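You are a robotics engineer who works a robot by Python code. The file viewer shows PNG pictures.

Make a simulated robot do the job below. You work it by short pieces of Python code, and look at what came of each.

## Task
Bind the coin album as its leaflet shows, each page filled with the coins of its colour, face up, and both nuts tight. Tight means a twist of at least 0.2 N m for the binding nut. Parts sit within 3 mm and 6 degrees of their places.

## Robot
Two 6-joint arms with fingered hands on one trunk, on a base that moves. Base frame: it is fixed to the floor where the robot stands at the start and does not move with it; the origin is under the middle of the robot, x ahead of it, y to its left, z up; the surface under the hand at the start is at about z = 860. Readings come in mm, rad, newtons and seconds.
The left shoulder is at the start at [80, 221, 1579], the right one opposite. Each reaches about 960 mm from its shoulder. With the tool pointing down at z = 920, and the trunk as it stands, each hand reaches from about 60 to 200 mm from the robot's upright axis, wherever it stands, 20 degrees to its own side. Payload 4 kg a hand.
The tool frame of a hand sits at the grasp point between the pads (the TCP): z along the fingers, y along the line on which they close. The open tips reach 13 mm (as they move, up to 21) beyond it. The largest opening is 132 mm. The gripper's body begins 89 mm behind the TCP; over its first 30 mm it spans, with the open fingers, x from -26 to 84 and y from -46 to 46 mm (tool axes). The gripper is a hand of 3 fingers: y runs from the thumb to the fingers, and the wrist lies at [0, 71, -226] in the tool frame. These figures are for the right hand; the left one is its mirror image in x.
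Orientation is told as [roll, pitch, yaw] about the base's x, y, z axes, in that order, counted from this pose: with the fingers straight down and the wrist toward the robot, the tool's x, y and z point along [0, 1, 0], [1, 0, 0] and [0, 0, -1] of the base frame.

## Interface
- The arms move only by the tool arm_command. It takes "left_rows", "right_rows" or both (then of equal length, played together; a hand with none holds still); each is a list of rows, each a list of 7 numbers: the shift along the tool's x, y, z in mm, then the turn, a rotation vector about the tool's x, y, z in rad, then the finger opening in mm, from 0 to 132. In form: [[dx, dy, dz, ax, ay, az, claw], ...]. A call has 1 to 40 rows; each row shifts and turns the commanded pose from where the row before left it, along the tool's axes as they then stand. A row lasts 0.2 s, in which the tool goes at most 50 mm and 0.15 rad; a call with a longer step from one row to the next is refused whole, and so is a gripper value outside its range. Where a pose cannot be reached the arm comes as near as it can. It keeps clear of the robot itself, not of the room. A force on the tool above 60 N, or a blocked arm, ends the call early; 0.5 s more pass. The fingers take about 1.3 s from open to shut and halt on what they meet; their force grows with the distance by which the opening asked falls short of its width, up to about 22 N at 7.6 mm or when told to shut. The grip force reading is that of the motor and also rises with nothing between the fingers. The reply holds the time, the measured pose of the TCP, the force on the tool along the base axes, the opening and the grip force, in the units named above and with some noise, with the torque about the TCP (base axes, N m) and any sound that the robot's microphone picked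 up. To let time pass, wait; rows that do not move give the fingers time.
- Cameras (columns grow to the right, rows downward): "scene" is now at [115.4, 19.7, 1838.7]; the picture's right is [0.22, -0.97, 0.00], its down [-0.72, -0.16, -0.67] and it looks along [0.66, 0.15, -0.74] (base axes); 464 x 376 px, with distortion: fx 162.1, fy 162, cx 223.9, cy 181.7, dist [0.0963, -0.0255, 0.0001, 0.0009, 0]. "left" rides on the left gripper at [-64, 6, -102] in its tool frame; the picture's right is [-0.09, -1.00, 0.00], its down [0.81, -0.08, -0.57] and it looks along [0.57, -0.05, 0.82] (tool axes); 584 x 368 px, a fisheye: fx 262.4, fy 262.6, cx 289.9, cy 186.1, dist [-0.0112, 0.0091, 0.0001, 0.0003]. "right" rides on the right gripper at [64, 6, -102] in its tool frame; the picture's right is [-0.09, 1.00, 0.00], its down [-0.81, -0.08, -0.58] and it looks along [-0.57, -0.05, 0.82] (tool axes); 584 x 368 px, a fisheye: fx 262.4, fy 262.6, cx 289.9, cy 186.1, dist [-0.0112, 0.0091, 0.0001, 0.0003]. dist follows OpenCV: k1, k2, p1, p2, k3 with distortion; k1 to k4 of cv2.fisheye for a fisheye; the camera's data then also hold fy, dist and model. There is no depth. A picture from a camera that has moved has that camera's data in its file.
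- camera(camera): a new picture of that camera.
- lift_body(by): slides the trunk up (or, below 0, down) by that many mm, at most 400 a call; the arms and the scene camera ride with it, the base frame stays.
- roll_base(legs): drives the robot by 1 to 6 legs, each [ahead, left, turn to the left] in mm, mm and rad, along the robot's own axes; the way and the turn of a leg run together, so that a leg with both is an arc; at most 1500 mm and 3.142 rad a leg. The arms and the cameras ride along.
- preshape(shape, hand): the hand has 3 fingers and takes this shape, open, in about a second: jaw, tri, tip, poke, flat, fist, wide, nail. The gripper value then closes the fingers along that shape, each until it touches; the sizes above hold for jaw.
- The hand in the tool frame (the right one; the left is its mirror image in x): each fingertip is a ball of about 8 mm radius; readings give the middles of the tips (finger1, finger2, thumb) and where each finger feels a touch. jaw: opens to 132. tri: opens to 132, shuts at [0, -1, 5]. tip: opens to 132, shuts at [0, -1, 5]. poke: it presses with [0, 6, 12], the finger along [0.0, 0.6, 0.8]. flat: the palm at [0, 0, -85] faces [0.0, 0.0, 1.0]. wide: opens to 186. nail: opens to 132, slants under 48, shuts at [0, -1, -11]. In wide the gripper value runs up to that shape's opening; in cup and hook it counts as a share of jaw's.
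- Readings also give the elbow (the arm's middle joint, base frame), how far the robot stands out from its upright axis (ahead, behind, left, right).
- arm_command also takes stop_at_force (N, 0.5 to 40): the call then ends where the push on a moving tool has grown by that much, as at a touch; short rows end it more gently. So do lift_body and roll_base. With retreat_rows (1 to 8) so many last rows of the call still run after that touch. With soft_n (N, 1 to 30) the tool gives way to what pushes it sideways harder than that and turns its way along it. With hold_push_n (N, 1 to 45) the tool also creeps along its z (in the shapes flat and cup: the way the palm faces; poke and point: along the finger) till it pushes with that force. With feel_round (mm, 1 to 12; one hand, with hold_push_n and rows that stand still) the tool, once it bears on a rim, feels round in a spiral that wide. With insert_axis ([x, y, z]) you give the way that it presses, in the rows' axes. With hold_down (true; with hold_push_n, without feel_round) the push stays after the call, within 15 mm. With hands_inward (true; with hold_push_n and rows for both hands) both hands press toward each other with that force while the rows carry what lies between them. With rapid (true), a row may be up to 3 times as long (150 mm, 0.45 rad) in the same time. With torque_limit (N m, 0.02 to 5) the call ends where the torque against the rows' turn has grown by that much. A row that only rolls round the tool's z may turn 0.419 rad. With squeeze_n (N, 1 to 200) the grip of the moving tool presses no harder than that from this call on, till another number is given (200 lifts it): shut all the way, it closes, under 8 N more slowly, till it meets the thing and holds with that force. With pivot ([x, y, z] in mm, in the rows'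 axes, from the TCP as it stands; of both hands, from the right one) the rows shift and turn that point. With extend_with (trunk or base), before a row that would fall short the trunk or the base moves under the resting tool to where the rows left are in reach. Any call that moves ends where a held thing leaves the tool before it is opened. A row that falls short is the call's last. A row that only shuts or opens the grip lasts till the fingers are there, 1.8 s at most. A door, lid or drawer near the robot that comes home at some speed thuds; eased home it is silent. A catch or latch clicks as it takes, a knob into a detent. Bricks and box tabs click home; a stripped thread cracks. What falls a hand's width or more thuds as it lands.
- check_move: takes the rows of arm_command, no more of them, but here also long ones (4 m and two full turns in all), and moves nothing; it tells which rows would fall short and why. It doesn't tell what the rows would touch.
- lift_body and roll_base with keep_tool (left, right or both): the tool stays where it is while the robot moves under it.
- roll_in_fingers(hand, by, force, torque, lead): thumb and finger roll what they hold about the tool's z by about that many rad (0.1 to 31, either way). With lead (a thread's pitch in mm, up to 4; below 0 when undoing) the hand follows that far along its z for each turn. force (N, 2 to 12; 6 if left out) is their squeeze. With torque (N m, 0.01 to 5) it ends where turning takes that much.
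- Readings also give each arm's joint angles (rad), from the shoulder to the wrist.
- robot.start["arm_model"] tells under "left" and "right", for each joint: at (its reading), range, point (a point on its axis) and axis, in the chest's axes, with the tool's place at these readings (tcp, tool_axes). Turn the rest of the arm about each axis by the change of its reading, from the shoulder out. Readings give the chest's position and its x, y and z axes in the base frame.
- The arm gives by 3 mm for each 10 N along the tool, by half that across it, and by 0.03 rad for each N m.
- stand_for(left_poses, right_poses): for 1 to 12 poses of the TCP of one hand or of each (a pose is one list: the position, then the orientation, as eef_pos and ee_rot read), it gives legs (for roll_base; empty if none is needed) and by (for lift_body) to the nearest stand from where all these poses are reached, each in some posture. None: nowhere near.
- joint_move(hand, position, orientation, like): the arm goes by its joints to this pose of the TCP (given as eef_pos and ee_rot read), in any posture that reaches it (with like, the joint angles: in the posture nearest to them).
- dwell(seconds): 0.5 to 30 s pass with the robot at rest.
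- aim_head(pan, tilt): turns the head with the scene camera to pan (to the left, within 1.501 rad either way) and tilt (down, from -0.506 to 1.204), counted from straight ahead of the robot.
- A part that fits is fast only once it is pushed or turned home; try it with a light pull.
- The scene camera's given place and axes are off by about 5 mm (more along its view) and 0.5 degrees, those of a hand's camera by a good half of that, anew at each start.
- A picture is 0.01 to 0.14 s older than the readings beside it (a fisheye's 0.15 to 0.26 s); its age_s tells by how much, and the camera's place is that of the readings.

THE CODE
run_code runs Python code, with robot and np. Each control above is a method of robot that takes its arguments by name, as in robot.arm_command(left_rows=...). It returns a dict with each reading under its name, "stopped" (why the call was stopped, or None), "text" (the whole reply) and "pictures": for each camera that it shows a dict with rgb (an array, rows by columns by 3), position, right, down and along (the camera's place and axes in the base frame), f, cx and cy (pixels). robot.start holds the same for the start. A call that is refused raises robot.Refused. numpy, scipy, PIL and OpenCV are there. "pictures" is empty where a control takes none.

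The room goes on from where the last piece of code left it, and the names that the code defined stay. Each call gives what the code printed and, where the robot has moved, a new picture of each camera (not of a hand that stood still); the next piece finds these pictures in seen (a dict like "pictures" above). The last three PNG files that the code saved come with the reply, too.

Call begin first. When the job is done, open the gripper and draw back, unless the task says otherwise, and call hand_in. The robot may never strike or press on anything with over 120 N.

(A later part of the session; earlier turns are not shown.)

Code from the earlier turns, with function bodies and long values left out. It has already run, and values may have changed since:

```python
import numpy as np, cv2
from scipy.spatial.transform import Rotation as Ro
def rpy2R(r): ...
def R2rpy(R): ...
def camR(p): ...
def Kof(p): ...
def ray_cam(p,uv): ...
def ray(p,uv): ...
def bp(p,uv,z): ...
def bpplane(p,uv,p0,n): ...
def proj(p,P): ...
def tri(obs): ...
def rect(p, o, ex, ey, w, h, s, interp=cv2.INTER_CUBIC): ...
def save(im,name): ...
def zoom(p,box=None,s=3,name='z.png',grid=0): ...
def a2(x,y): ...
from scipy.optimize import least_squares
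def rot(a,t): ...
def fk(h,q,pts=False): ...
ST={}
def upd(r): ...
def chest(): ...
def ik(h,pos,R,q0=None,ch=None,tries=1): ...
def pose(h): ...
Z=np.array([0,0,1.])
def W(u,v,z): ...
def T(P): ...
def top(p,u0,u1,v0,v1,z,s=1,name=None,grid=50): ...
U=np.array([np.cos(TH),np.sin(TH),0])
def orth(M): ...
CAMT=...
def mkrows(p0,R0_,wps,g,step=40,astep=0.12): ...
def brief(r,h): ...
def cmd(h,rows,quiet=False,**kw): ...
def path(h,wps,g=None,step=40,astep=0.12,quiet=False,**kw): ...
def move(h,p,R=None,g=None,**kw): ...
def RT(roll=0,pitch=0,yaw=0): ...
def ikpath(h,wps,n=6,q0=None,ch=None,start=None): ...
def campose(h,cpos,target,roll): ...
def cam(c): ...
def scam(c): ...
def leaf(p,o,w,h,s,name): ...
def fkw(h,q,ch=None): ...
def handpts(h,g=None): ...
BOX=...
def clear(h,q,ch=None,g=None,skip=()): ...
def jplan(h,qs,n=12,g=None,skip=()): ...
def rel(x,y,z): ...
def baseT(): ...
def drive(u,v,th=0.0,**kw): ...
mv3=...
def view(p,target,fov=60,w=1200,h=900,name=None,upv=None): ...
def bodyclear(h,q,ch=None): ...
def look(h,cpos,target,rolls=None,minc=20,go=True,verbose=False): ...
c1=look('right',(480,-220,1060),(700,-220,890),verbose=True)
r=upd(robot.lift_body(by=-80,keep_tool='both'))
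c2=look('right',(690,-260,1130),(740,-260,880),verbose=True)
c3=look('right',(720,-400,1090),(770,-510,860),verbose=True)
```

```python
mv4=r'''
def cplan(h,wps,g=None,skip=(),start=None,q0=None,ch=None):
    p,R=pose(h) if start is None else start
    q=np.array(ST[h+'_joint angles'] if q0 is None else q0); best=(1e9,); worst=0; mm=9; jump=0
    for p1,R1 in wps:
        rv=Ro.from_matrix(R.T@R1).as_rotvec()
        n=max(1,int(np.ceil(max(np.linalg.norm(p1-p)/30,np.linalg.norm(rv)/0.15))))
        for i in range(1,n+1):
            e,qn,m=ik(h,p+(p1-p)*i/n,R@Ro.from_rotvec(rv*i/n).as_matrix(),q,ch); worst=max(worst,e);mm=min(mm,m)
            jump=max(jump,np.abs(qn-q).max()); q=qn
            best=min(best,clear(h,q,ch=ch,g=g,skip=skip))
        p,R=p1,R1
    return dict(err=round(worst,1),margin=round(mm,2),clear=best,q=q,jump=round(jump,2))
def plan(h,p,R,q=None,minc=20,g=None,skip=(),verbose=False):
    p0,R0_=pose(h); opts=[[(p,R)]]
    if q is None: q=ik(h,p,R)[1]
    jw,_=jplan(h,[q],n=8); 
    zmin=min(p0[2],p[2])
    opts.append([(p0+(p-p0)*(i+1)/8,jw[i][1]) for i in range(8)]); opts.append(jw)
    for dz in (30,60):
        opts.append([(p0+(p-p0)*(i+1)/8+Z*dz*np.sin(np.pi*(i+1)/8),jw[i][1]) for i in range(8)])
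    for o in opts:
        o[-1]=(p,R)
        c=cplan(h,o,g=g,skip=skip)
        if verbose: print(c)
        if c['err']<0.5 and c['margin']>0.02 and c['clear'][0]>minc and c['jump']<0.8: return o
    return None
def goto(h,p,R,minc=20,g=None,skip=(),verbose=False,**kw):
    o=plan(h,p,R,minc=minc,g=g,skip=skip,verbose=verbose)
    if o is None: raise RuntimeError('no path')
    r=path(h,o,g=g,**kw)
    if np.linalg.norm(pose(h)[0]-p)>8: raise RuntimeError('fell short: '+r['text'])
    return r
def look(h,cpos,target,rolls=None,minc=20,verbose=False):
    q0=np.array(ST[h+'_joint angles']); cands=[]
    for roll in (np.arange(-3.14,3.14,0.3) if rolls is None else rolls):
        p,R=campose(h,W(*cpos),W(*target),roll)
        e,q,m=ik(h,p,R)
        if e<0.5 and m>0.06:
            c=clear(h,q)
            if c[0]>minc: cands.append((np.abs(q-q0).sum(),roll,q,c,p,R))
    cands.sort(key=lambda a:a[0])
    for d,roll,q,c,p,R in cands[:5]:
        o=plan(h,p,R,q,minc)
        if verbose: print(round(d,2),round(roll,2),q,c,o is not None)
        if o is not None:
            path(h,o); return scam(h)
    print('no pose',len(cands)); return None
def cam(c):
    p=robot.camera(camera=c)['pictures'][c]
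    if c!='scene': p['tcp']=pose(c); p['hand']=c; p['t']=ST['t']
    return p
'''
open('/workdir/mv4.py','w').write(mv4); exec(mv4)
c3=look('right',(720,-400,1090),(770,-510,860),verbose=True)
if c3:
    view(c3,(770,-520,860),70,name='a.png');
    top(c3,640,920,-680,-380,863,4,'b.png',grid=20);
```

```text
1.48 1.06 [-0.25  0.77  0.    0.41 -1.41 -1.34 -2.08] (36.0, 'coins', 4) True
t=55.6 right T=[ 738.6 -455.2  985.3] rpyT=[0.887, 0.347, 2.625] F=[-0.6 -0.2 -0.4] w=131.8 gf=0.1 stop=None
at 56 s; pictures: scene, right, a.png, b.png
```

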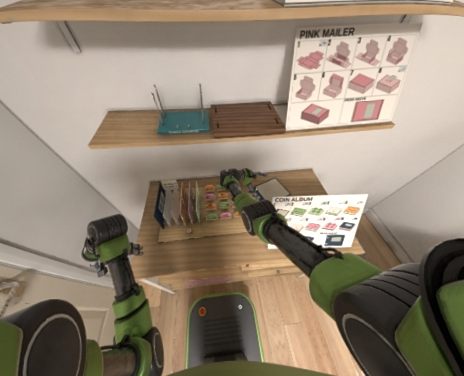

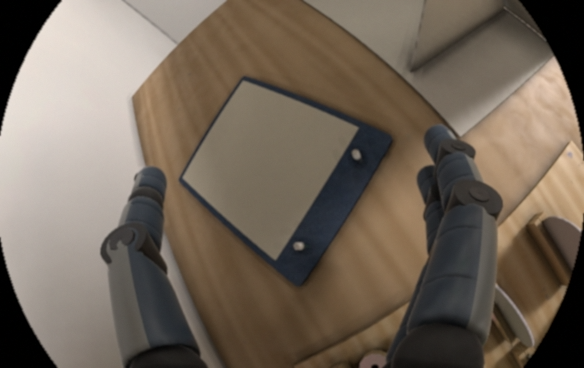

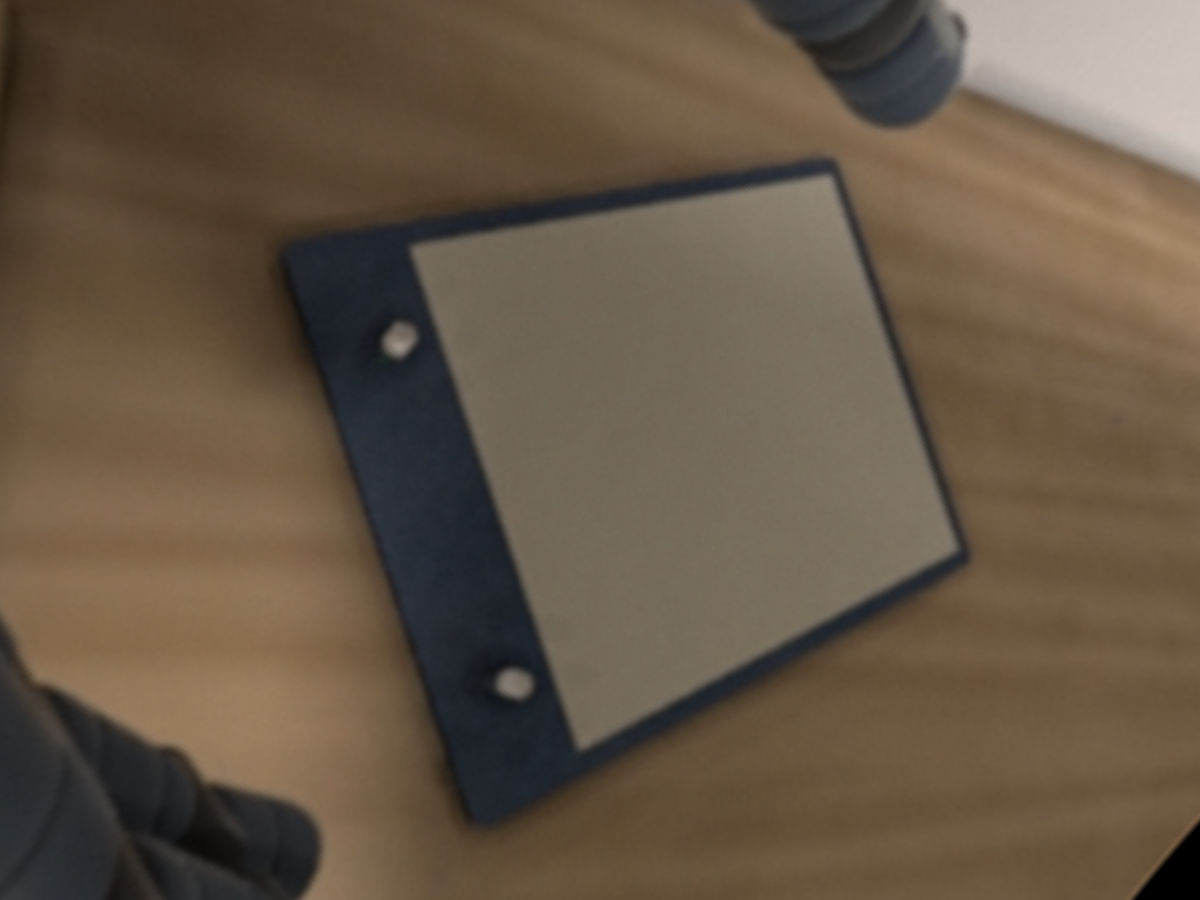

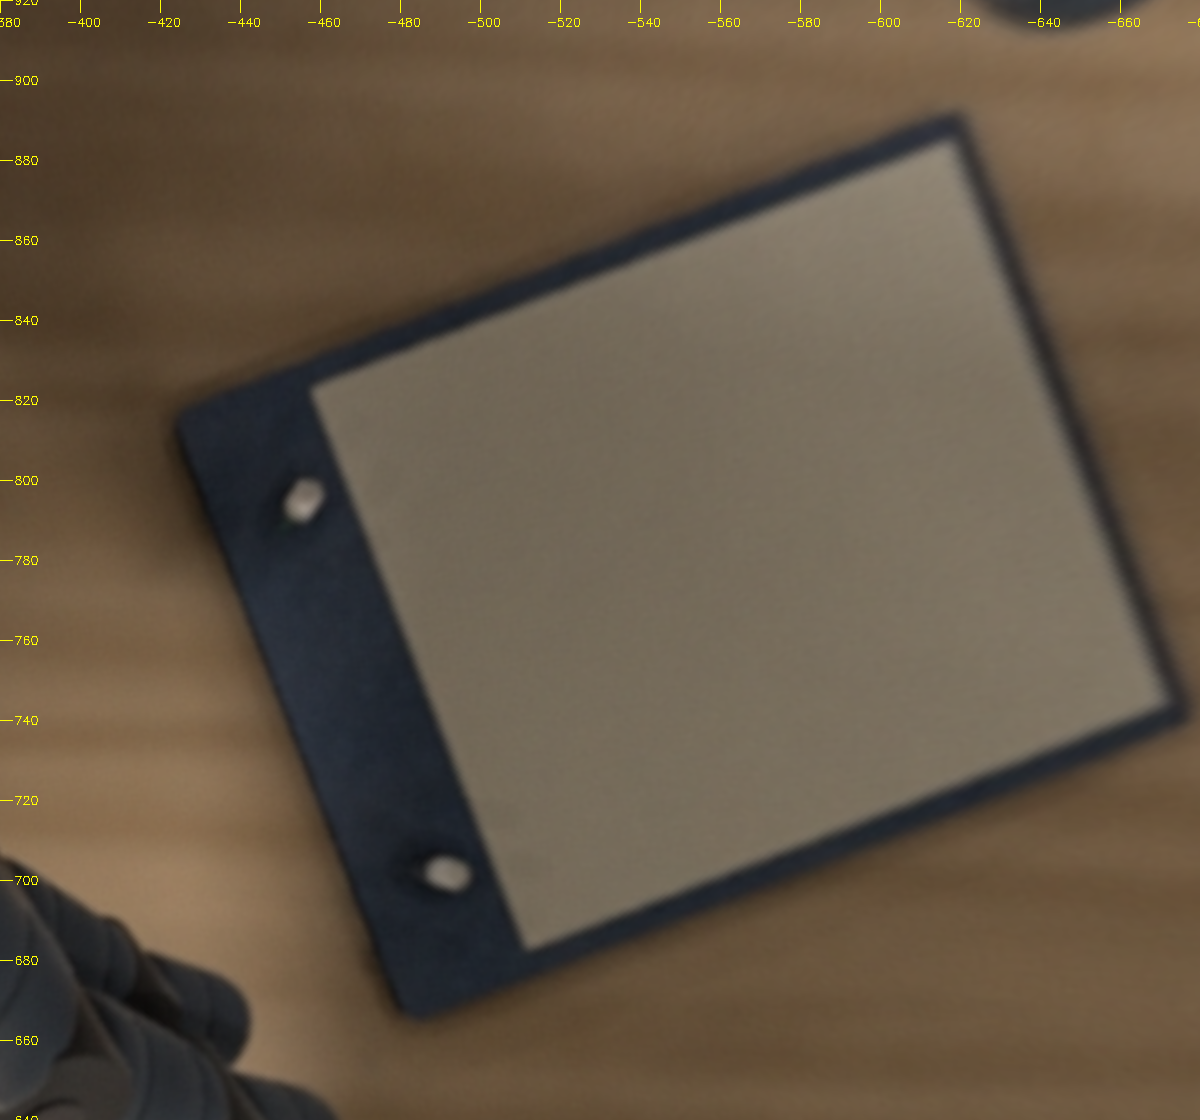

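```python
c4=look('right',(640,-330,1040),(750,-480,865),verbose=True)
c5=look('right',(560,-300,1050),(760,-470,900),verbose=True)
if c4: view(c4,(750,-480,865),50,name='a.png');
if c5: view(c5,(750,-480,865),50,name='b.png');
```

```text
no pose 0
no pose 0
at 56 s; pictures: none, as the robot has not moved
```

```python
def scan(h,cpos,target):
    for roll in np.arange(-3.14,3.14,0.4):
        p,R=campose(h,W(*cpos),W(*target),roll)
        for e,q,m in ik(h,p,R,tries=4):
            print(round(roll,2),T(p),q,round(m,2),clear(h,q))
scan('right',(640,-330,1040),(750,-480,865))
```

```text
-2.34 [ 693.43 -395.66  954.16] [-0.01  0.29  0.    1.49 -0.08 -1.93 -0.1 ] 0.08 (3.2, 'leaf7', 20)
-1.94 [ 695.42 -395.92  955.63] [ 0.02  0.15  0.    1.62  0.1  -1.69  0.18] 0.32 (-17.8, 'leaf7', 11)
-1.54 [ 696.84 -396.94  957.39] [ 0.02  0.02  0.    1.69  0.22 -1.35  0.43] 0.66 (-33.0, 'leaf7', 11)
-1.14 [ 697.48 -398.55  959.17] [-0.03 -0.07  0.    1.68  0.25 -0.94  0.7 ] 0.89 (-14.0, 'coins', 5)
-0.74 [ 697.24 -400.5   960.69] [-0.13 -0.09  0.    1.59  0.06 -0.51  1.17] 0.98 (-14.0, 'coins', 5)
-0.34 [ 696.14 -402.49  961.71] [-0.25 -0.05  0.    1.43 -1.   -0.32  2.49] 0.51 (-14.0, 'coins', 5)
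0.06 [ 694.36 -404.2   962.06] [-0.35  0.07  0.    1.23 -1.73 -0.61 -2.8 ] 0.2 (-11.2, 'coins', 9)
0.06 [ 694.36 -404.2   962.06] [-0.35  0.07  0.    1.23  1.42  0.61  0.34] 1.19 (-11.2, 'coins', 9)
0.46 [ 692.2  -405.35  961.68] [-0.41  0.23  0.    0.98 -1.84 -0.98 -2.39] 0.61 (-5.8, 'coins', 10)
0.46 [ 692.2  -405.35  961.68] [-0.41  0.23  0.    0.98  1.3   0.98  0.75] 0.94 (-5.8, 'coins', 10)
0.86 [ 689.97 -405.78  960.65] [-0.42  0.44  0.    0.68 -1.81 -1.31 -2.06] 0.65 (-8.4, 'coins', 11)
0.86 [ 689.97 -405.78  960.65] [-0.42  0.44  0.    0.68  1.34  1.31  1.08] 0.65 (-8.4, 'coins', 11)
1.26 [ 688.05 -405.41  959.12] [-0.41  0.73  0.    0.21 -1.67 -1.57 -1.63] 0.18 (-14.0, 'coins', 4)
1.26 [ 688.05 -405.41  959.12] [-0.41  0.73  0.    0.21  1.47  1.57  1.51] 0.18 (-14.0, 'coins', 4)
2.46 [ 686.59 -400.64  954.12] [-0.26  0.75  0.    0.54 -1.01 -1.94 -1.05] 0.06 (-9.0, 'coins', 0)
2.46 [ 686.59 -400.64  954.12] [-0.26  0.75  0.    0.54  2.13  1.94  2.09] 0.06 (-9.0, 'coins', 0)
at 56 s; pictures: none, as the robot has not moved
```

```python
c4=look('right',(660,-330,1100),(750,-480,865),verbose=True)
c5=look('right',(640,-250,1090),(760,-400,880),verbose=True)
if c4: view(c4,(750,-480,865),40,name='a.png');
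if c5: view(c5,(750,-480,865),40,name='b.png');
```

```text
1.09 1.06 [-0.41  0.5   0.    0.87 -1.51 -1.44 -2.23] (23.2, 'coins', 4) True
t=57.0 right T=[ 693.6 -395.8 1003.1] rpyT=[0.998, 0.469, 2.781] F=[-0.5  0.1  0. ] w=131.8 gf=0.0 stop=None
1.54 0.46 [-0.57  0.26  0.    1.12 -1.61 -1.04 -2.62] (22.6, 'coins', 1) True
t=59.8 right T=[ 691.6 -318.  1006.2] rpyT=[1.311, 0.218, -2.788] F=[-0.2 -0.6  0.3] w=131.8 gf=0.0 stop=None
at 60 s; pictures: scene, right, a.png, b.png
```

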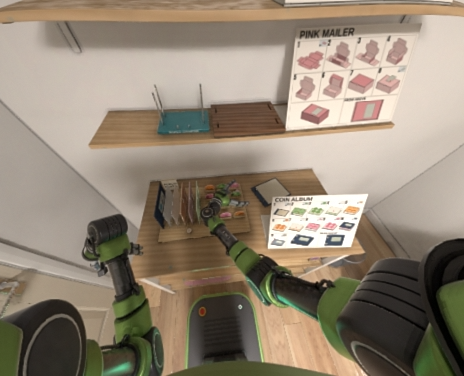

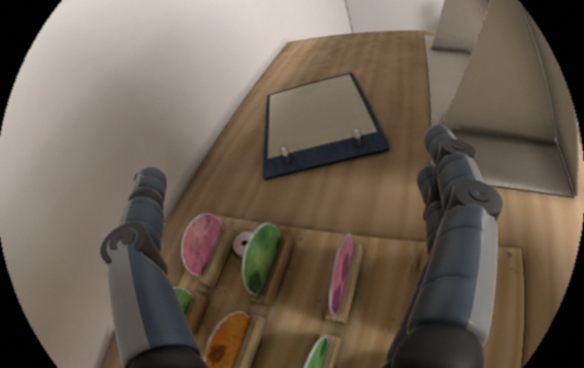

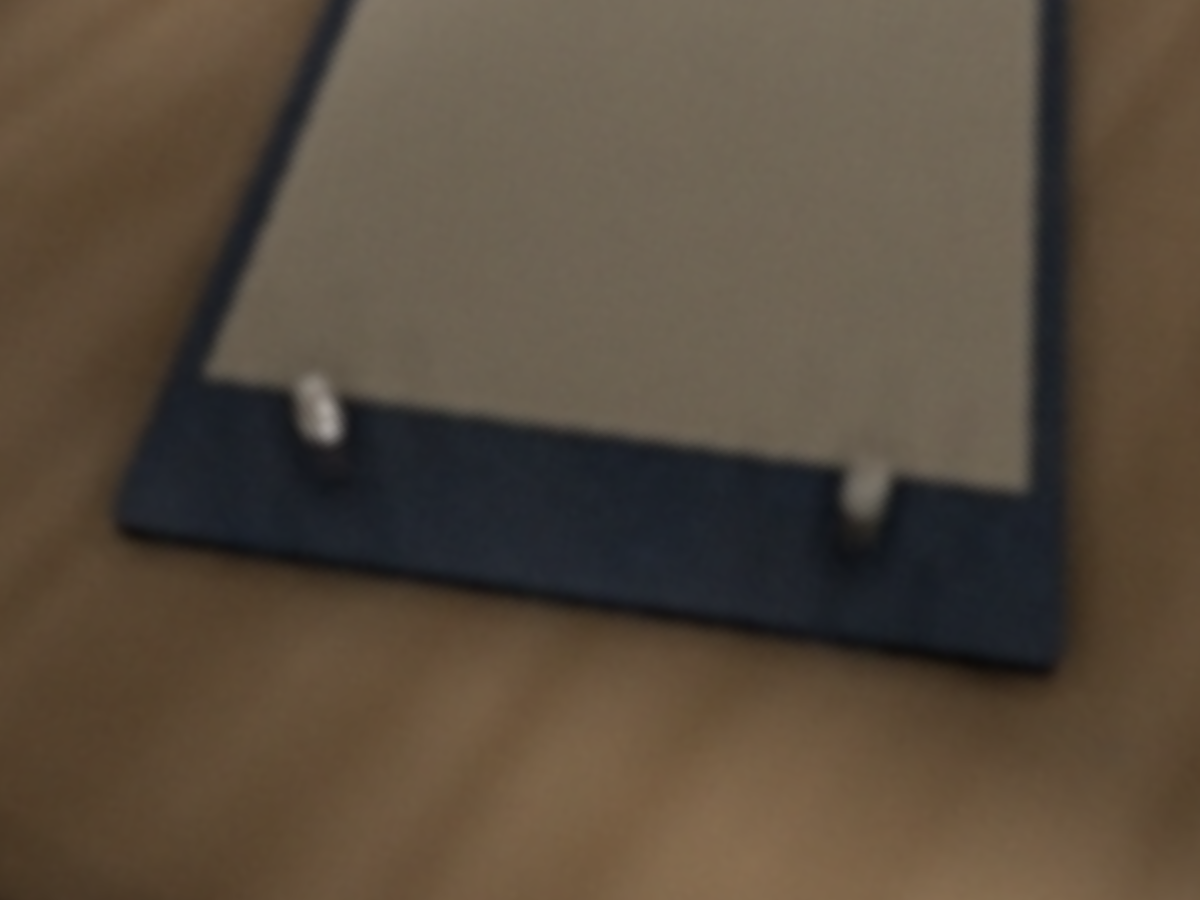

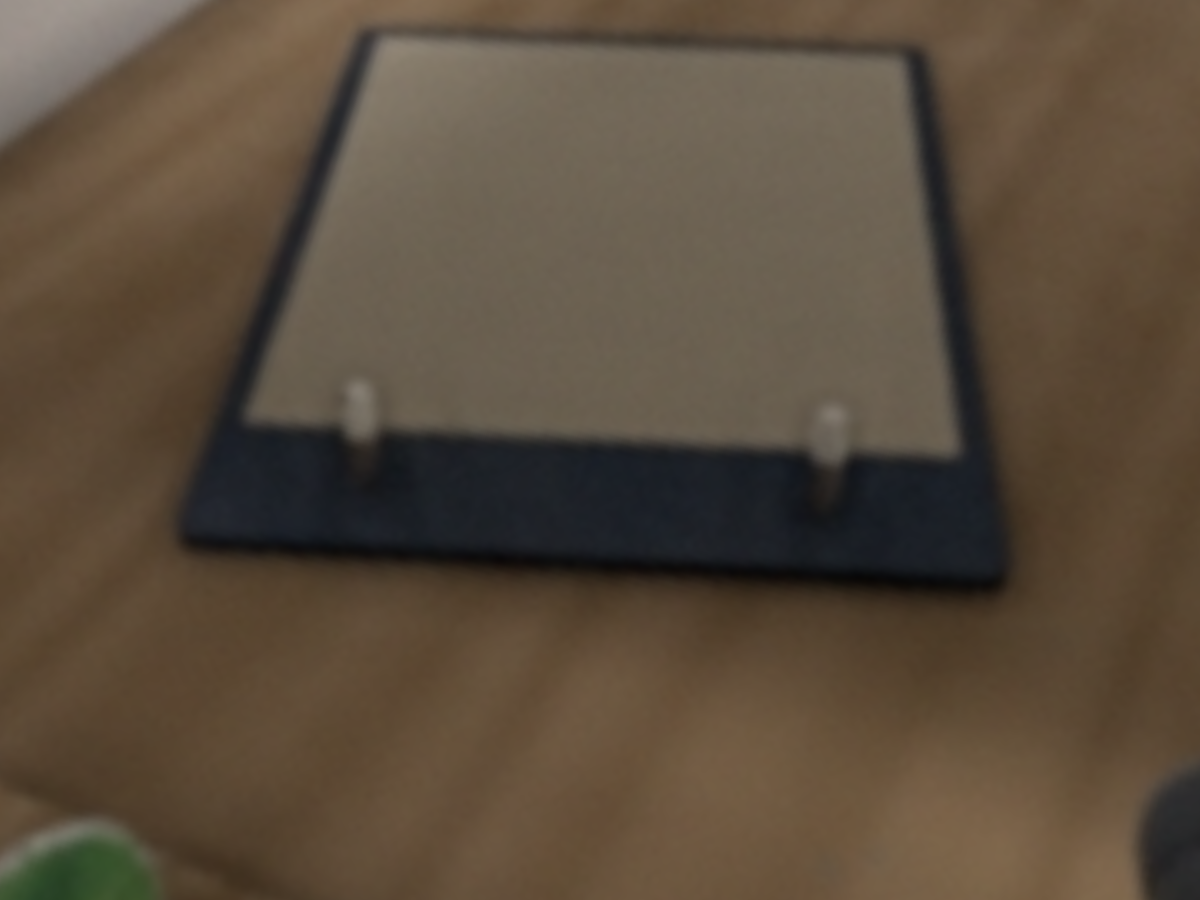

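```python
c6=look('right',(640,-290,1080),(690,-70,950),verbose=True)
c7=look('right',(450,-150,1090),(640,0,950),verbose=True)
if c6: view(c6,(690,-70,950),70,name='a.png');
if c7: view(c7,(640,0,950),80,name='b.png');
```

```text
2.68 -3.14 [-0.27  0.17  0.    1.74  0.03 -1.07 -2.59] (49.1, 'coins', 0) True
t=63.8 right T=[ 663.  -191.4 1015.1] rpyT=[-0.431, 0.041, 3.0] F=[ 0.6 -0.9 -0.6] w=131.8 gf=0.0 stop=None
2.85 -2.24 [-0.55  0.07  0.    1.92 -0.07 -1.79 -1.08] (57.3, 'coins', 2) True
t=67.3 right T=[ 525.5  -82.5 1026.2] rpyT=[-0.289, -0.717, 1.791] F=[-0.8 -0.2 -0.2] w=131.8 gf=0.2 stop=None
at 68 s; pictures: scene, right, a.png, b.png
```

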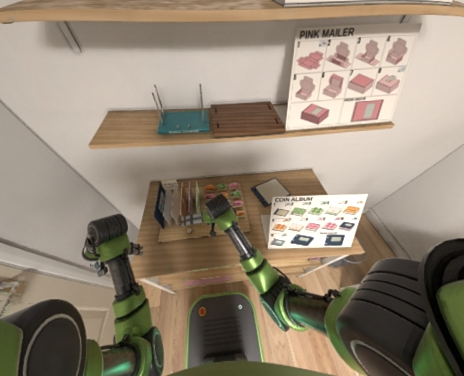

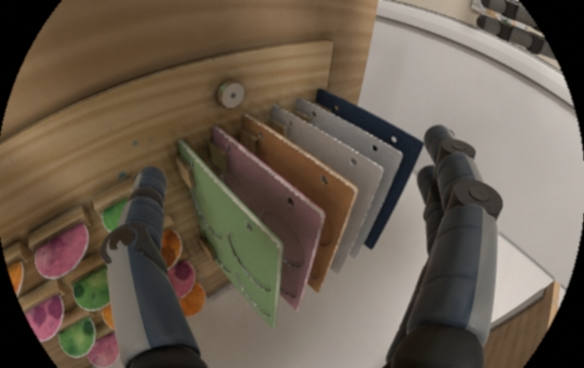

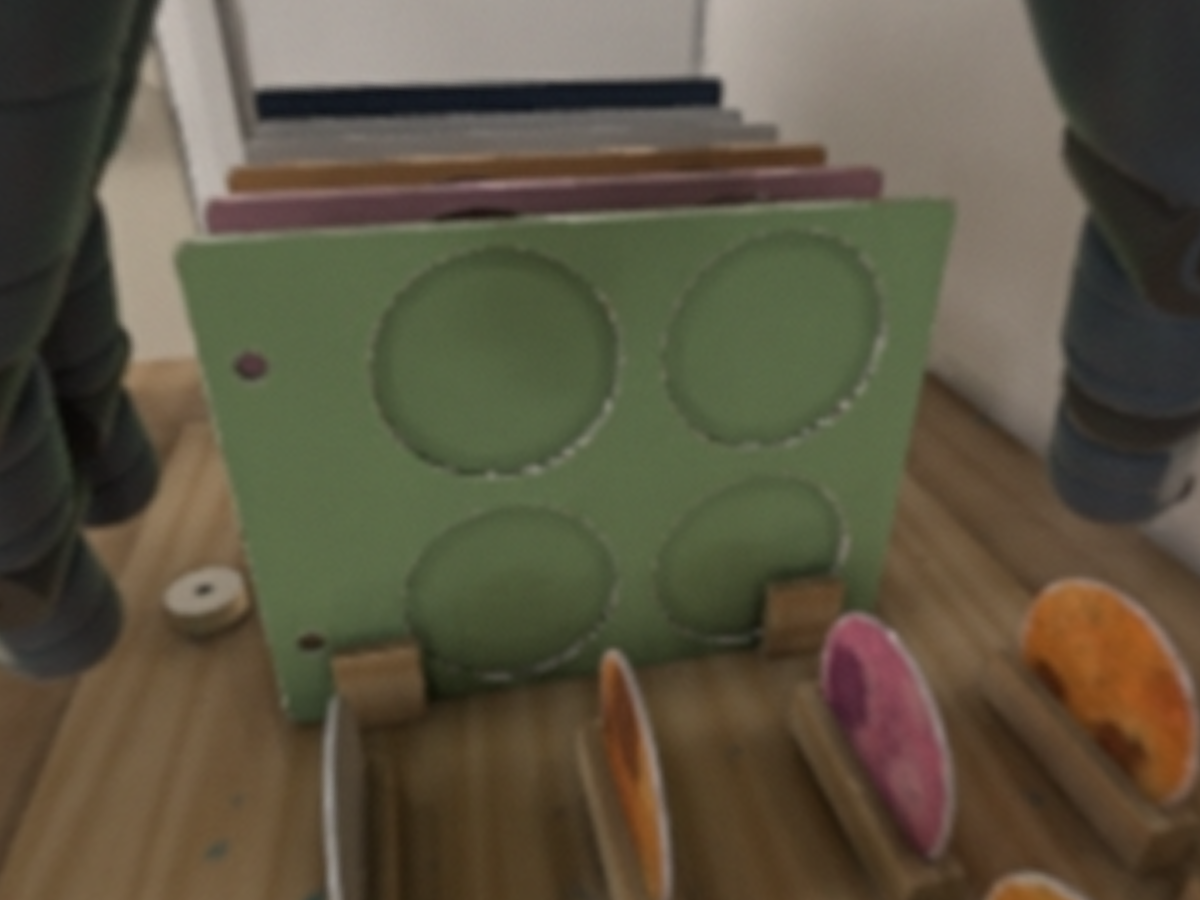

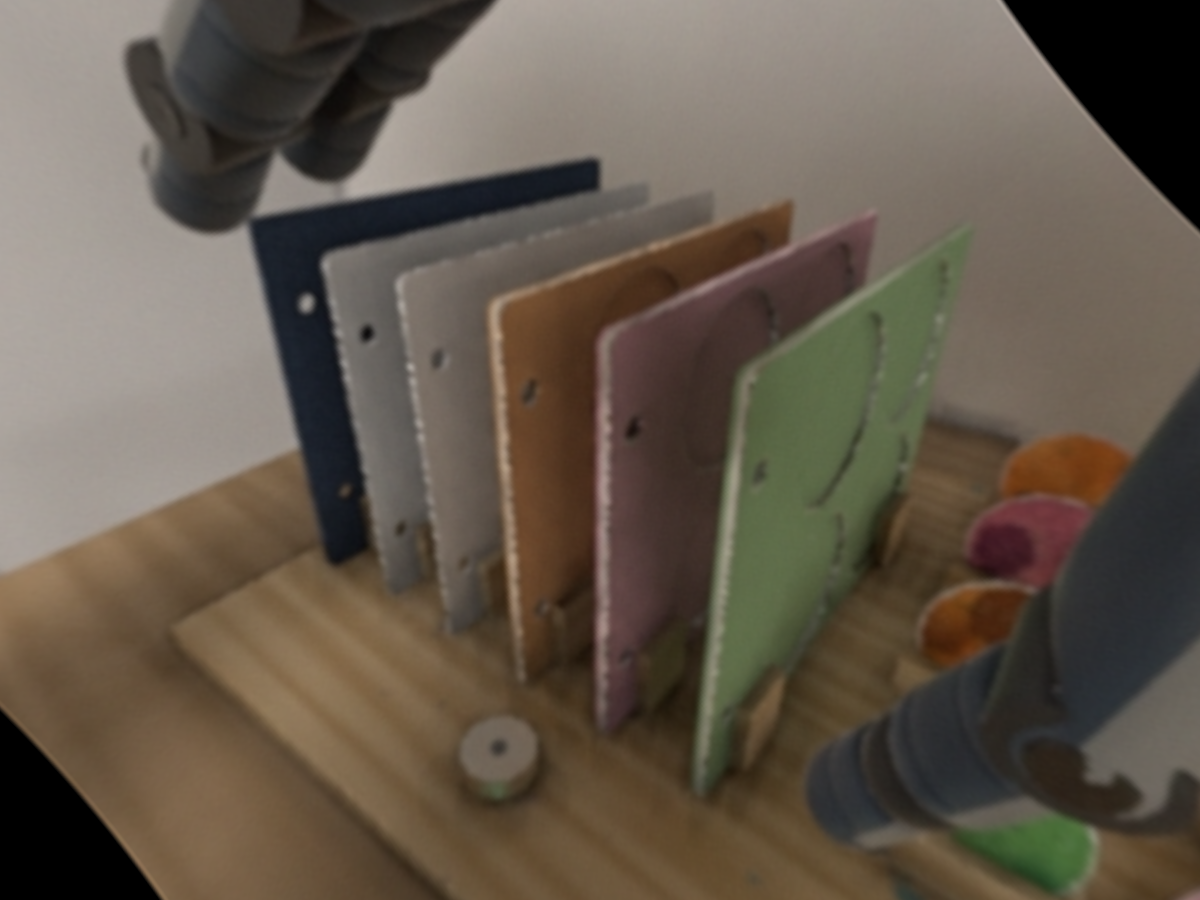

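```python
for p in (c3,c4,c5,c6,c7):
    tp,tR=p['tcp']; print(tR.T@(p['position']-tp), np.round(Ro.from_matrix((tR@CAMT['right'][1]).T@camR(p)).as_rotvec(),4).tolist())
for i,p in enumerate((c2,c4,c5)):
    top(p,640,920,-700,-400,863,2,'abc'[i]+'.png',grid=20)
```

```text
[  63.05    4.25 -101.69] [0.0033, -0.002, 0.0006]
[  65.26    5.53 -101.91] [-0.0006, -0.0045, -0.0001]
[  64.06    4.62 -100.07] [0.0018, -0.0033, -0.0019]
[  65.01    5.28 -102.28] [0.0015, -0.0052, -0.0008]
[  62.76    5.02 -102.09] [0.0016, -0.0013, -0.0026]
at 68 s; pictures: a.png, b.png, c.png
```

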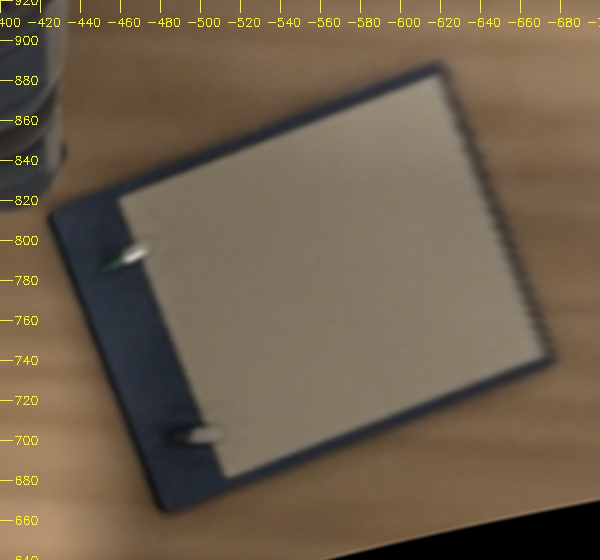

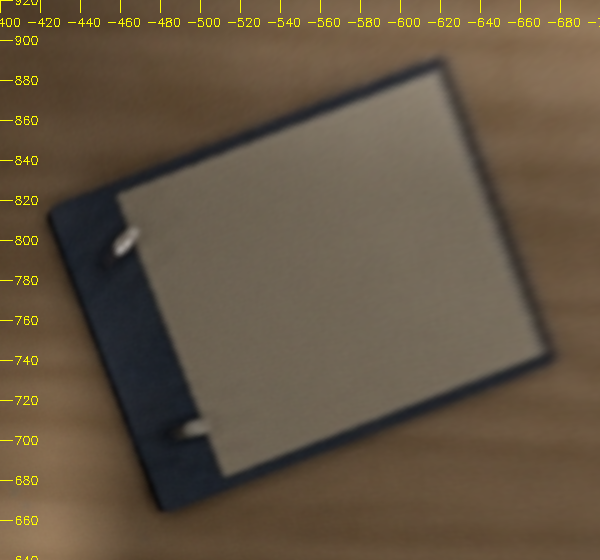

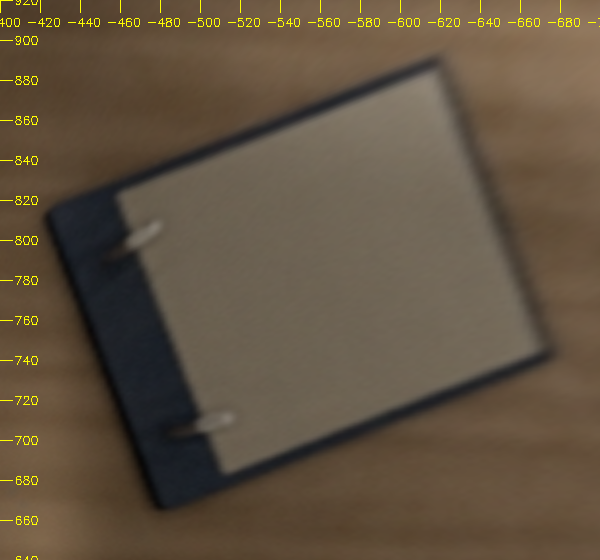

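```python
for i in range(6):
    r=upd(robot.dwell(seconds=0.5)); p=cam('right')
    print(r['right_eef_pos'],r['right_ee_rot'],p['position'].tolist(),p['along'].tolist(),r['robot x, y, heading'],r['chest position'])
print(r['text'])
```

```text
[476.9, 235.8, 1026.0] [-0.285, -0.72, 2.406] [453.5, 136.9, 1089.7] [0.2485, 0.8275, -0.5036] [153.4, -91.9, 0.606] [157.0, -92.3, 1500.2]
[476.9, 235.8, 1026.0] [-0.285, -0.72, 2.406] [453.5, 136.9, 1089.7] [0.2485, 0.8275, -0.5035] [153.4, -91.9, 0.606] [157.0, -92.3, 1500.2]
[476.9, 235.7, 1026.0] [-0.285, -0.72, 2.406] [453.5, 136.8, 1089.7] [0.2485, 0.8275, -0.5036] [153.4, -91.9, 0.606] [157.0, -92.3, 1500.2]
[476.9, 235.8, 1026.0] [-0.285, -0.72, 2.406] [453.5, 136.9, 1089.7] [0.2485, 0.8275, -0.5035] [153.4, -91.9, 0.606] [157.0, -92.3, 1500.2]
[476.8, 235.8, 1026.0] [-0.285, -0.72, 2.406] [453.5, 136.8, 1089.7] [0.2485, 0.8275, -0.5036] [153.4, -91.9, 0.606] [157.0, -92.3, 1500.2]
[476.9, 235.8, 1026.0] [-0.285, -0.72, 2.406] [453.5, 136.9, 1089.7] [0.2485, 0.8275, -0.5035] [153.4, -91.9, 0.606] [157.0, -92.3, 1500.2]
t: 70.8
left_eef_pos: [207.3, 403.2, 1049.5]
left_ee_rot: [0.0, -0.002, -0.683]
left_contact_force: [0.2, 0.0, 0.6]
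left_mean force: [-0.03, 0.16, 0.46]
left_wrist_torque: [-0.01, -0.03, 0.01]
left_width: 131.8
left_gripper_force: 0.1
left_shape: jaw
left_fingertips: [[-12.5, 73.8, 6.0], [11.5, 73.9, 4.6], [0.2, -74.8, 5.1]]
left_joint angles: [0.326, -0.178, 0.0, 2.318, -0.77, -1.969, -1.99]
left_elbow: [78.0, 108.7, 1122.7]
right_eef_pos: [476.9, 235.8, 1026.0]
right_ee_rot: [-0.285, -0.72, 2.406]
right_contact_force: [0.1, -0.6, 0.8]
right_mean force: [0.15, 0.29, -0.07]
right_wrist_torque: [-0.02, 0.0, -0.04]
right_width: 131.8
right_gripper_force: 0.1
right_shape: jaw
right_fingertips: [[12.4, 73.9, 5.0], [-12.3, 74.1, 4.5], [0.0, -74.9, 3.9]]
right_joint angles: [-0.559, 0.063, 0.0, 1.939, -0.073, -1.794, -1.075]
right_elbow: [373.3, -174.6, 1126.4]
trunk travel left (down, up): [-752.0, 88.0]
robot x, y, heading: [153.4, -91.9, 0.606]
stands out: [480.0, 290.0, 465.0, 319.0]
chest position: [157.0, -92.3, 1500.2]
chest axes: [[0.8209, 0.5711, -0.0015], [-0.5711, 0.8209, -0.0006], [0.0008, 0.0013, 1.0]]
head pan, tilt: [-0.099, 0.899]
at 71 s; pictures: scene
```

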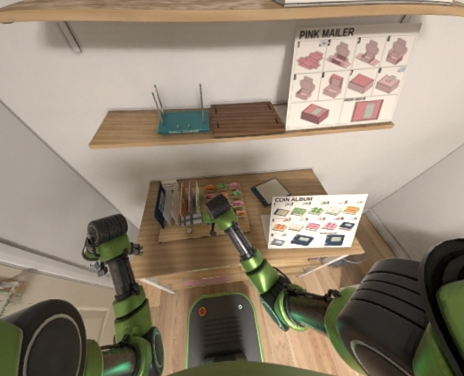

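```python
ps=[c3,c4,c5,c6,c7]
A=np.vstack([np.c_[p['tcp'][1],np.eye(3)] for p in ps]); b=np.concatenate([p['position']-p['tcp'][0] for p in ps])
x=np.linalg.lstsq(A,b,rcond=None)[0]; print(x,(A@x-b).reshape(-1,3))
b=np.concatenate([Ro.from_matrix(camR(p)@(p['tcp'][1]@CAMT['right'][1]).T).as_rotvec() for p in ps])*1000
x=np.linalg.lstsq(A,b,rcond=None)[0]; print(x,(A@x-b).reshape(-1,3))
vis=r'''
from scipy.ndimage import map_coordinates, gaussian_filter1d
def edges(p,P,Nn,rng=4.0,sign=0,chan=None,minc=3,sig=0.7):
    # P: world points on a model edge, Nn: world outward normals. returns edge pixels, image normals, strength
    uv=proj(p,P); n2=proj(p,P+Nn*0.3)-uv
    t2=np.gradient(uv,axis=0); t2/=np.linalg.norm(t2,axis=1,keepdims=True)+1e-9
    n=np.c_[-t2[:,1],t2[:,0]]; n*=np.sign((n*n2).sum(1))[:,None]
    s=np.arange(-rng-1.5,rng+1.51,0.1); im=p['rgb'].astype(float)
    chs=[im[...,i] for i in range(3)] if chan is None else [im@np.array(chan,float)]
    G=[]
    for ch in chs:
        acc=0
        for o in(-1,0,1):
            X=uv[:,None,:]+n[:,None,:]*s[None,:,None]+t2[:,None,:]*o
            acc=acc+map_coordinates(ch,[X[...,1],X[...,0]],order=1,mode='nearest')
        G.append(gaussian_filter1d(acc/3,sig/0.1,axis=1,order=1)*10)
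    G=np.array(G)
    g=np.sqrt((G**2).mean(0)) if sign==0 else sign*G.mean(0)
    g=g[:,15:-15]; s=s[15:-15]
    k=g.argmax(1); st=g.max(1)
    H,Wd=im.shape[:2]
    ok=(k>0)&(k<len(s)-1)&(st>minc)&(uv[:,0]>3)&(uv[:,0]<Wd-4)&(uv[:,1]>3)&(uv[:,1]<H-4)
    return uv+n*s[k][:,None],n,ok,st
def rectpts(c,ex,ey,w,h,n=20,m=0.08):
    out=[]; t=np.linspace(-0.5+m,0.5-m,n)
    for nn,tt,a,b in((ex,ey,w,h),(-ex,ey,w,h),(ey,ex,h,w),(-ey,ex,h,w)):
        out.append((c+nn*a/2+np.outer(t*b,tt),np.tile(nn,(n,1))))
    return out
def circpts(c,ex,ey,r,a0=0,a1=2*np.pi,n=40):
    t=np.linspace(a0,a1,n,endpoint=False); N=np.outer(np.cos(t),ex)+np.outer(np.sin(t),ey)
    return [(c+r*N,N)]
CAL={'right':np.zeros(6),'left':np.zeros(6)}
def cor(p,x=None):
    if x is None: x=CAL[p['hand']]
    C=camR(p); q=dict(p); q['position']=np.array(p['position'])+C@x[:3]; C2=C@Ro.from_rotvec(x[3:]/1000).as_matrix()
    q['right'],q['down'],q['along']=C2.T; return q
def overlay(p,segs,box=None,s=3,name='z.png',pts=None):
    if box is None:
        uv=np.vstack([proj(p,P) for P,_ in segs]); H,Wd=p['rgb'].shape[:2]
        box=(int(max(0,uv[:,0].min()-15)),int(max(0,uv[:,1].min()-15)),int(min(Wd,uv[:,0].max()+15)),int(min(H,uv[:,1].max()+15)))
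    c=zoom(p,box,s,None)
    for P,_ in segs:
        for u in proj(p,P): cv2.circle(c,(int((u[0]-box[0]+.5)*s),int((u[1]-box[1]+.5)*s)),1,(255,0,0),-1)
    if pts is not None:
        for u in pts: cv2.circle(c,(int((u[0]-box[0]+.5)*s),int((u[1]-box[1]+.5)*s)),1,(255,255,0),-1)
    if name: save(c,name)
    return c
def hstack(ims,name=None):
    h=max(i.shape[0] for i in ims); o=np.hstack([np.pad(i,((0,h-i.shape[0]),(0,4),(0,0))) for i in ims])
    if name: save(o,name)
    return o
def vstack(ims,name=None):
    w=max(i.shape[1] for i in ims); o=np.vstack([np.pad(i,((0,4),(0,w-i.shape[1]),(0,0))) for i in ims])
    if name: save(o,name)
    return o
def fitmodel(model,x0,pics,rngs=(5,3,2),prior=None,sign=0,chan=None,minc=3,camf=None,fs=0.4,sig=0.7):
    # model(x,i)-> list of (P,N); camf(x,i)-> camera
    x=np.array(x0,float); x00=x.copy()
    if camf is None: camf=lambda x,i:pics[i]
    for rng in rngs:
        obs=[]
        for i in range(len(pics)):
            pc=camf(x,i); E=[edges(pc,P,N,rng,sign,chan,minc,sig) for P,N in model(x,i)]
            obs.append([np.concatenate([e[k] for e in E]) for k in range(3)])
        def res(x,raw=False):
            out=[]
            for i in range(len(pics)):
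                uv=proj(camf(x,i),np.vstack([P for P,_ in model(x,i)])); e,n,ok=obs[i]
                out.append(((uv-e)*n).sum(1)[ok])
            if raw: return out
            if prior is not None: out.append(0.3*(x-x00)/np.array(prior))
            return np.concatenate(out)
        x=least_squares(res,x,loss='cauchy',f_scale=fs*max(1,rng/2)).x
    rr=res(x,True)
    return x,[(len(a),int((np.abs(a)<0.7).sum()),round(float(np.median(np.abs(a))),2) if len(a) else None) for a in rr],[o[0][o[2]] for o in obs]
'''
open('/workdir/vis.py','w').write(vis); exec(vis)
for p in(c1,c2): p['hand']='right'
def axes(a): return W(np.sin(a),-np.cos(a),0),W(np.cos(a),np.sin(a),0)   # ex: holes->free edge, ey: toward album top
def paper(x,i=0):
    ex,ey=axes(x[3]); return rectpts(W(*x[:3]),ex,ey,x[4],x[5])
pics=[c2,c3,c4,c5]
x,q,E=fitmodel(paper,[784,-565,863,0.365,172,150],pics,sign=-1); print(x,q)
x2,q,E=fitmodel(paper,np.r_[x,np.zeros(6)],pics,sign=-1,camf=lambda x,i:cor(pics[i],x[6:]),prior=[99]*6+[3,3,3,5,5,5]); print(x2,q)
```

```text
[  64.37    6.2  -101.97    1.62    0.18   -0.05] [[-0.56 -0.67  0.42]
 [ 1.22  0.62 -0.99]
 [-0.8  -0.25  0.38]
 [ 0.48  0.39 -0.11]
 [-0.34 -0.09  0.3 ]]
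[ 3.29  2.65  0.42  1.22 -0.28 -0.58] [[ 1.13 -0.83  2.05]
 [-2.09  1.   -1.24]
 [ 0.98 -0.62 -0.98]
 [ 0.37 -0.32  1.67]
 [-0.39  0.78 -1.51]]
[ 783.42 -564.32  863.23    0.37  171.25  151.02] [(79, 38, 0.87), (80, 80, 0.15), (78, 77, 0.19), (80, 78, 0.25)]
[ 784.57 -563.69  860.98    0.37  170.91  150.48    0.61    1.39    2.9    -0.12   -0.39   -5.4 ] [(78, 78, 0.08), (80, 80, 0.09), (78, 78, 0.18), (80, 78, 0.11)]
at 71 s; pictures: none, as the robot has not moved
```

```python
CAL['right']=np.r_[0.5,1,1.5,0,0,-5]
# rough triangulation from the earlier virtual views
v6=view(cor(c6),(690,-70,950),70); v7=view(cor(c7),(640,0,950),80); v1=view(cor(c1),(700,-220,890),80); v2=view(cor(c2),(720,-240,890),80)
for n_,(a,b) in dict(h1=((252,366),(760,472)),TL=((178,245),(742,368)),TR=((955,198),(973,225)),BL=((288,722),(703,795)),nut=((204,590),(498,748))).items():
    X,e=tri([(v6,a),(v7,b)]); print(n_,T(X),e)
for n_,(a,b) in dict(c11=((640,523),(568,838)),c21=((630,380),(568,573)),c31=((622,295),(565,328)),c41=((618,232),(565,103))).items():
    X,e=tri([(v1,a),(v2,b)]); print(n_,T(X),e)
def side(p,u0,u1,z0,z1,v,s=4,name=None,grid=20):
    im=rect(p,W(u0,v,z1),U,-Z,u1-u0,z1-z0,s).copy()
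    for u in range(int(np.ceil(u0/grid))*grid,int(u1)+1,grid):
        X=int((u-u0)*s); cv2.line(im,(X,0),(X,12),(255,255,0),1); cv2.putText(im,str(u),(X-14,26),0,0.4,(255,255,0),1)
    for z in range(int(np.ceil(z0/grid))*grid,int(z1)+1,grid):
        Y=int((z1-z)*s); cv2.line(im,(0,Y),(12,Y),(255,255,0),1); cv2.putText(im,str(z),(14,Y+4),0,0.4,(255,255,0),1)
    if name: save(im,name)
    return im
side(cor(c6),570,820,850,1040,-78,5,'a.png');
```

```text
h1 [599.58 -84.35 992.74] [array([-0.5,  1.8]), array([-0.2, -1.8])]
TL [ 589.38  -81.34 1023.48] [array([ 0.3, -2.1]), array([0.1, 2.1])]
TR [ 784.76  -82.64 1022.56] [array([-0.9,  3.6]), array([ 0.3, -2.4])]
BL [587.18 -84.86 873.29] [array([-0.2,  0.4]), array([-0.1, -0.4])]
nut [554.22 -23.65 881.9 ] [array([-0.9,  1.6]), array([-0.2, -2. ])]
c11 [ 613.5  -232.59  932.81] [array([10.6,  1.6]), array([-10.3,  -1.7])]
c21 [ 681.54 -232.4   933.05] [array([7.7, 1.3]), array([-9.4, -1.2])]
c31 [ 750.77 -231.29  930.47] [array([5. , 1.1]), array([-7.3, -1. ])]
c41 [ 819.87 -231.1   930.62] [array([3.8, 0.9]), array([-6.3, -1.1])]
at 71 s; pictures: a.png
```

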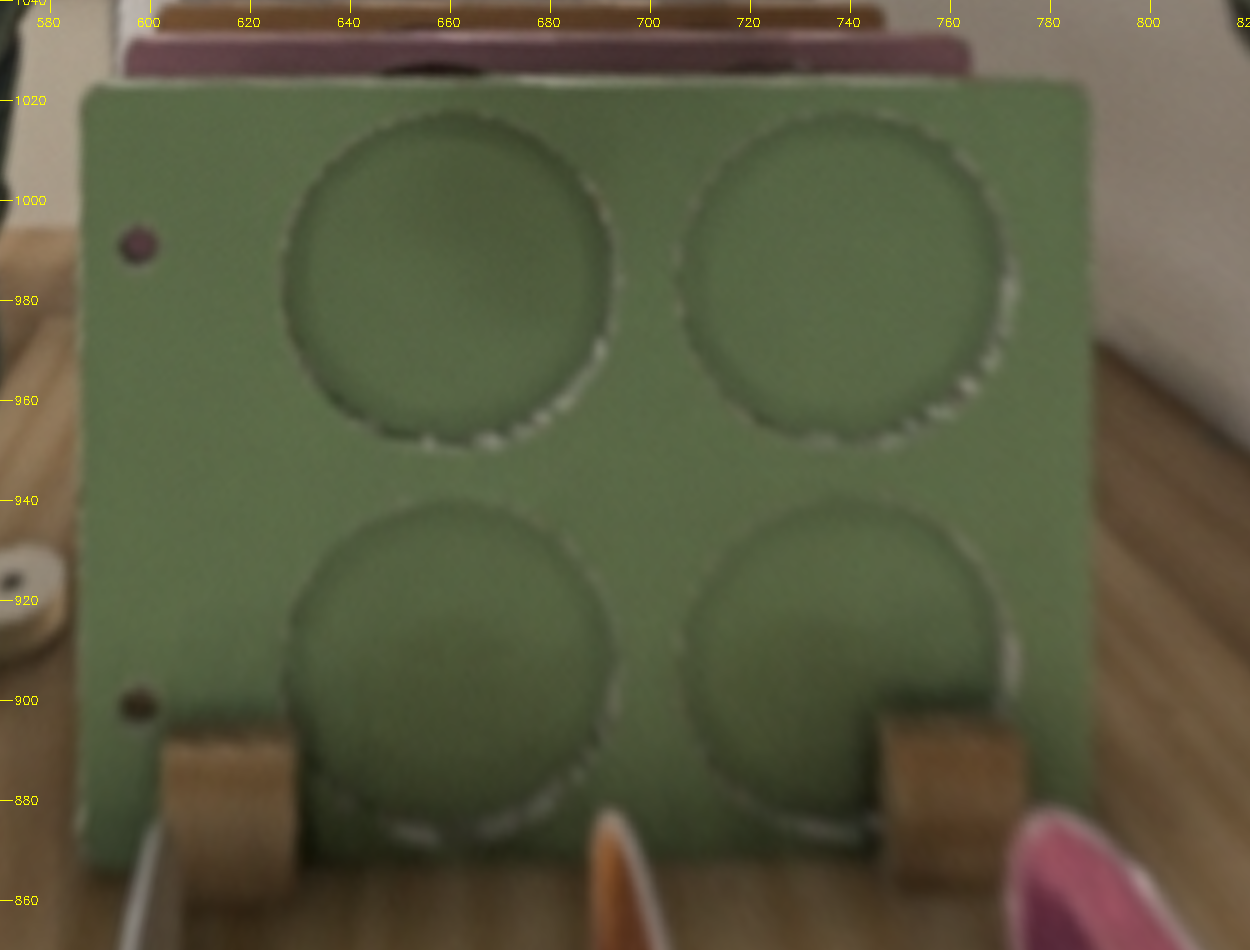

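```python
LOG={'right':[],'left':[]}
def cam(c):
    p=robot.camera(camera=c)['pictures'][c]
    if c!='scene': p['tcp']=pose(c); p['hand']=c; p['t']=ST['t']; LOG[c].append((p['tcp'],p['position'],camR(p)))
    return p
for p in (c3,c4,c5,c6,c7): LOG['right'].append((p['tcp'],p['position'],camR(p)))
BOX['rack']=([580,-90,860],[795,160,1032]); BOX['coins']=([605,-350,860],[830,-115,936]); BOX['tray']=([505,-360,860],[860,145,872])
goto('right',W(470,-200,980),RT(0,0,2.0))
def grip(h,g,n=1,**kw): return cmd(h,[[0,0,0,0,0,0,g]]*n,**kw)
FT={}
ims=[]
for sh,gs in (('wide',(186,170,160,150,140,100)),('jaw',(132,70,60,30,15,0)),('tip',(60,30,0)),('tri',(60,30,0)),('nail',(60,40,26,0))):
    r=upd(robot.preshape(shape=sh,hand='right'))
    for g in gs:
        r=grip('right',g,quiet=True); r=upd(robot.dwell(seconds=0.5)); FT[sh,g]=(r['right_width'],r['right_fingertips'],cam('right')); print(sh,g,*FT[sh,g][:2])
```

```text
Traceback (most recent call last):
  File "code29", line 9, in <module>
    goto('right',W(470,-200,980),RT(0,0,2.0))
    ~~~~^^^^^^^^^^^^^^^^^^^^^^^^^^^^^^^^^^^^^
RuntimeError: no path
at 71 s; pictures: none, as the robot has not moved
```

```python
print(plan('right',W(470,-200,980),RT(0,0,2.0),verbose=True))
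print(plan('right',W(500,-200,1000),RT(0,0,2.4),verbose=True) is not None)
```

```text
{'err': np.float64(0.8), 'margin': np.float64(0.0), 'clear': (62.2, 'rack', 1), 'q': array([-0.72,  0.03,  0.  ,  1.88, -0.75, -2.01, -1.58]), 'jump': np.float64(0.12)}
{'err': np.float64(0.8), 'margin': np.float64(0.0), 'clear': (61.9, 'rack', 1), 'q': array([-0.72,  0.03,  0.  ,  1.88, -0.75, -2.01, -1.58]), 'jump': np.float64(0.09)}
{'err': np.float64(0.8), 'margin': np.float64(0.0), 'clear': (62.5, 'rack', 1), 'q': array([-0.72,  0.03,  0.  ,  1.88, -0.75, -2.01, -1.58]), 'jump': np.float64(0.08)}
{'err': np.float64(4.4), 'margin': np.float64(0.0), 'clear': (67.4, 'rack', 1), 'q': array([-0.72,  0.03,  0.  ,  1.88, -0.75, -2.01, -1.58]), 'jump': np.float64(0.09)}
{'err': np.float64(16.8), 'margin': np.float64(0.0), 'clear': (68.3, 'rack', 2), 'q': array([-0.72,  0.03,  0.  ,  1.88, -0.75, -2.01, -1.58]), 'jump': np.float64(0.1)}
None
{'err': np.float64(0.0), 'margin': np.float64(0.14), 'clear': (62.6, 'rack', 1), 'q': array([-0.68,  0.04,  0.  ,  1.93, -0.7 , -1.78, -1.95]), 'jump': np.float64(0.14)}
True
at 71 s; pictures: none, as the robot has not moved
```

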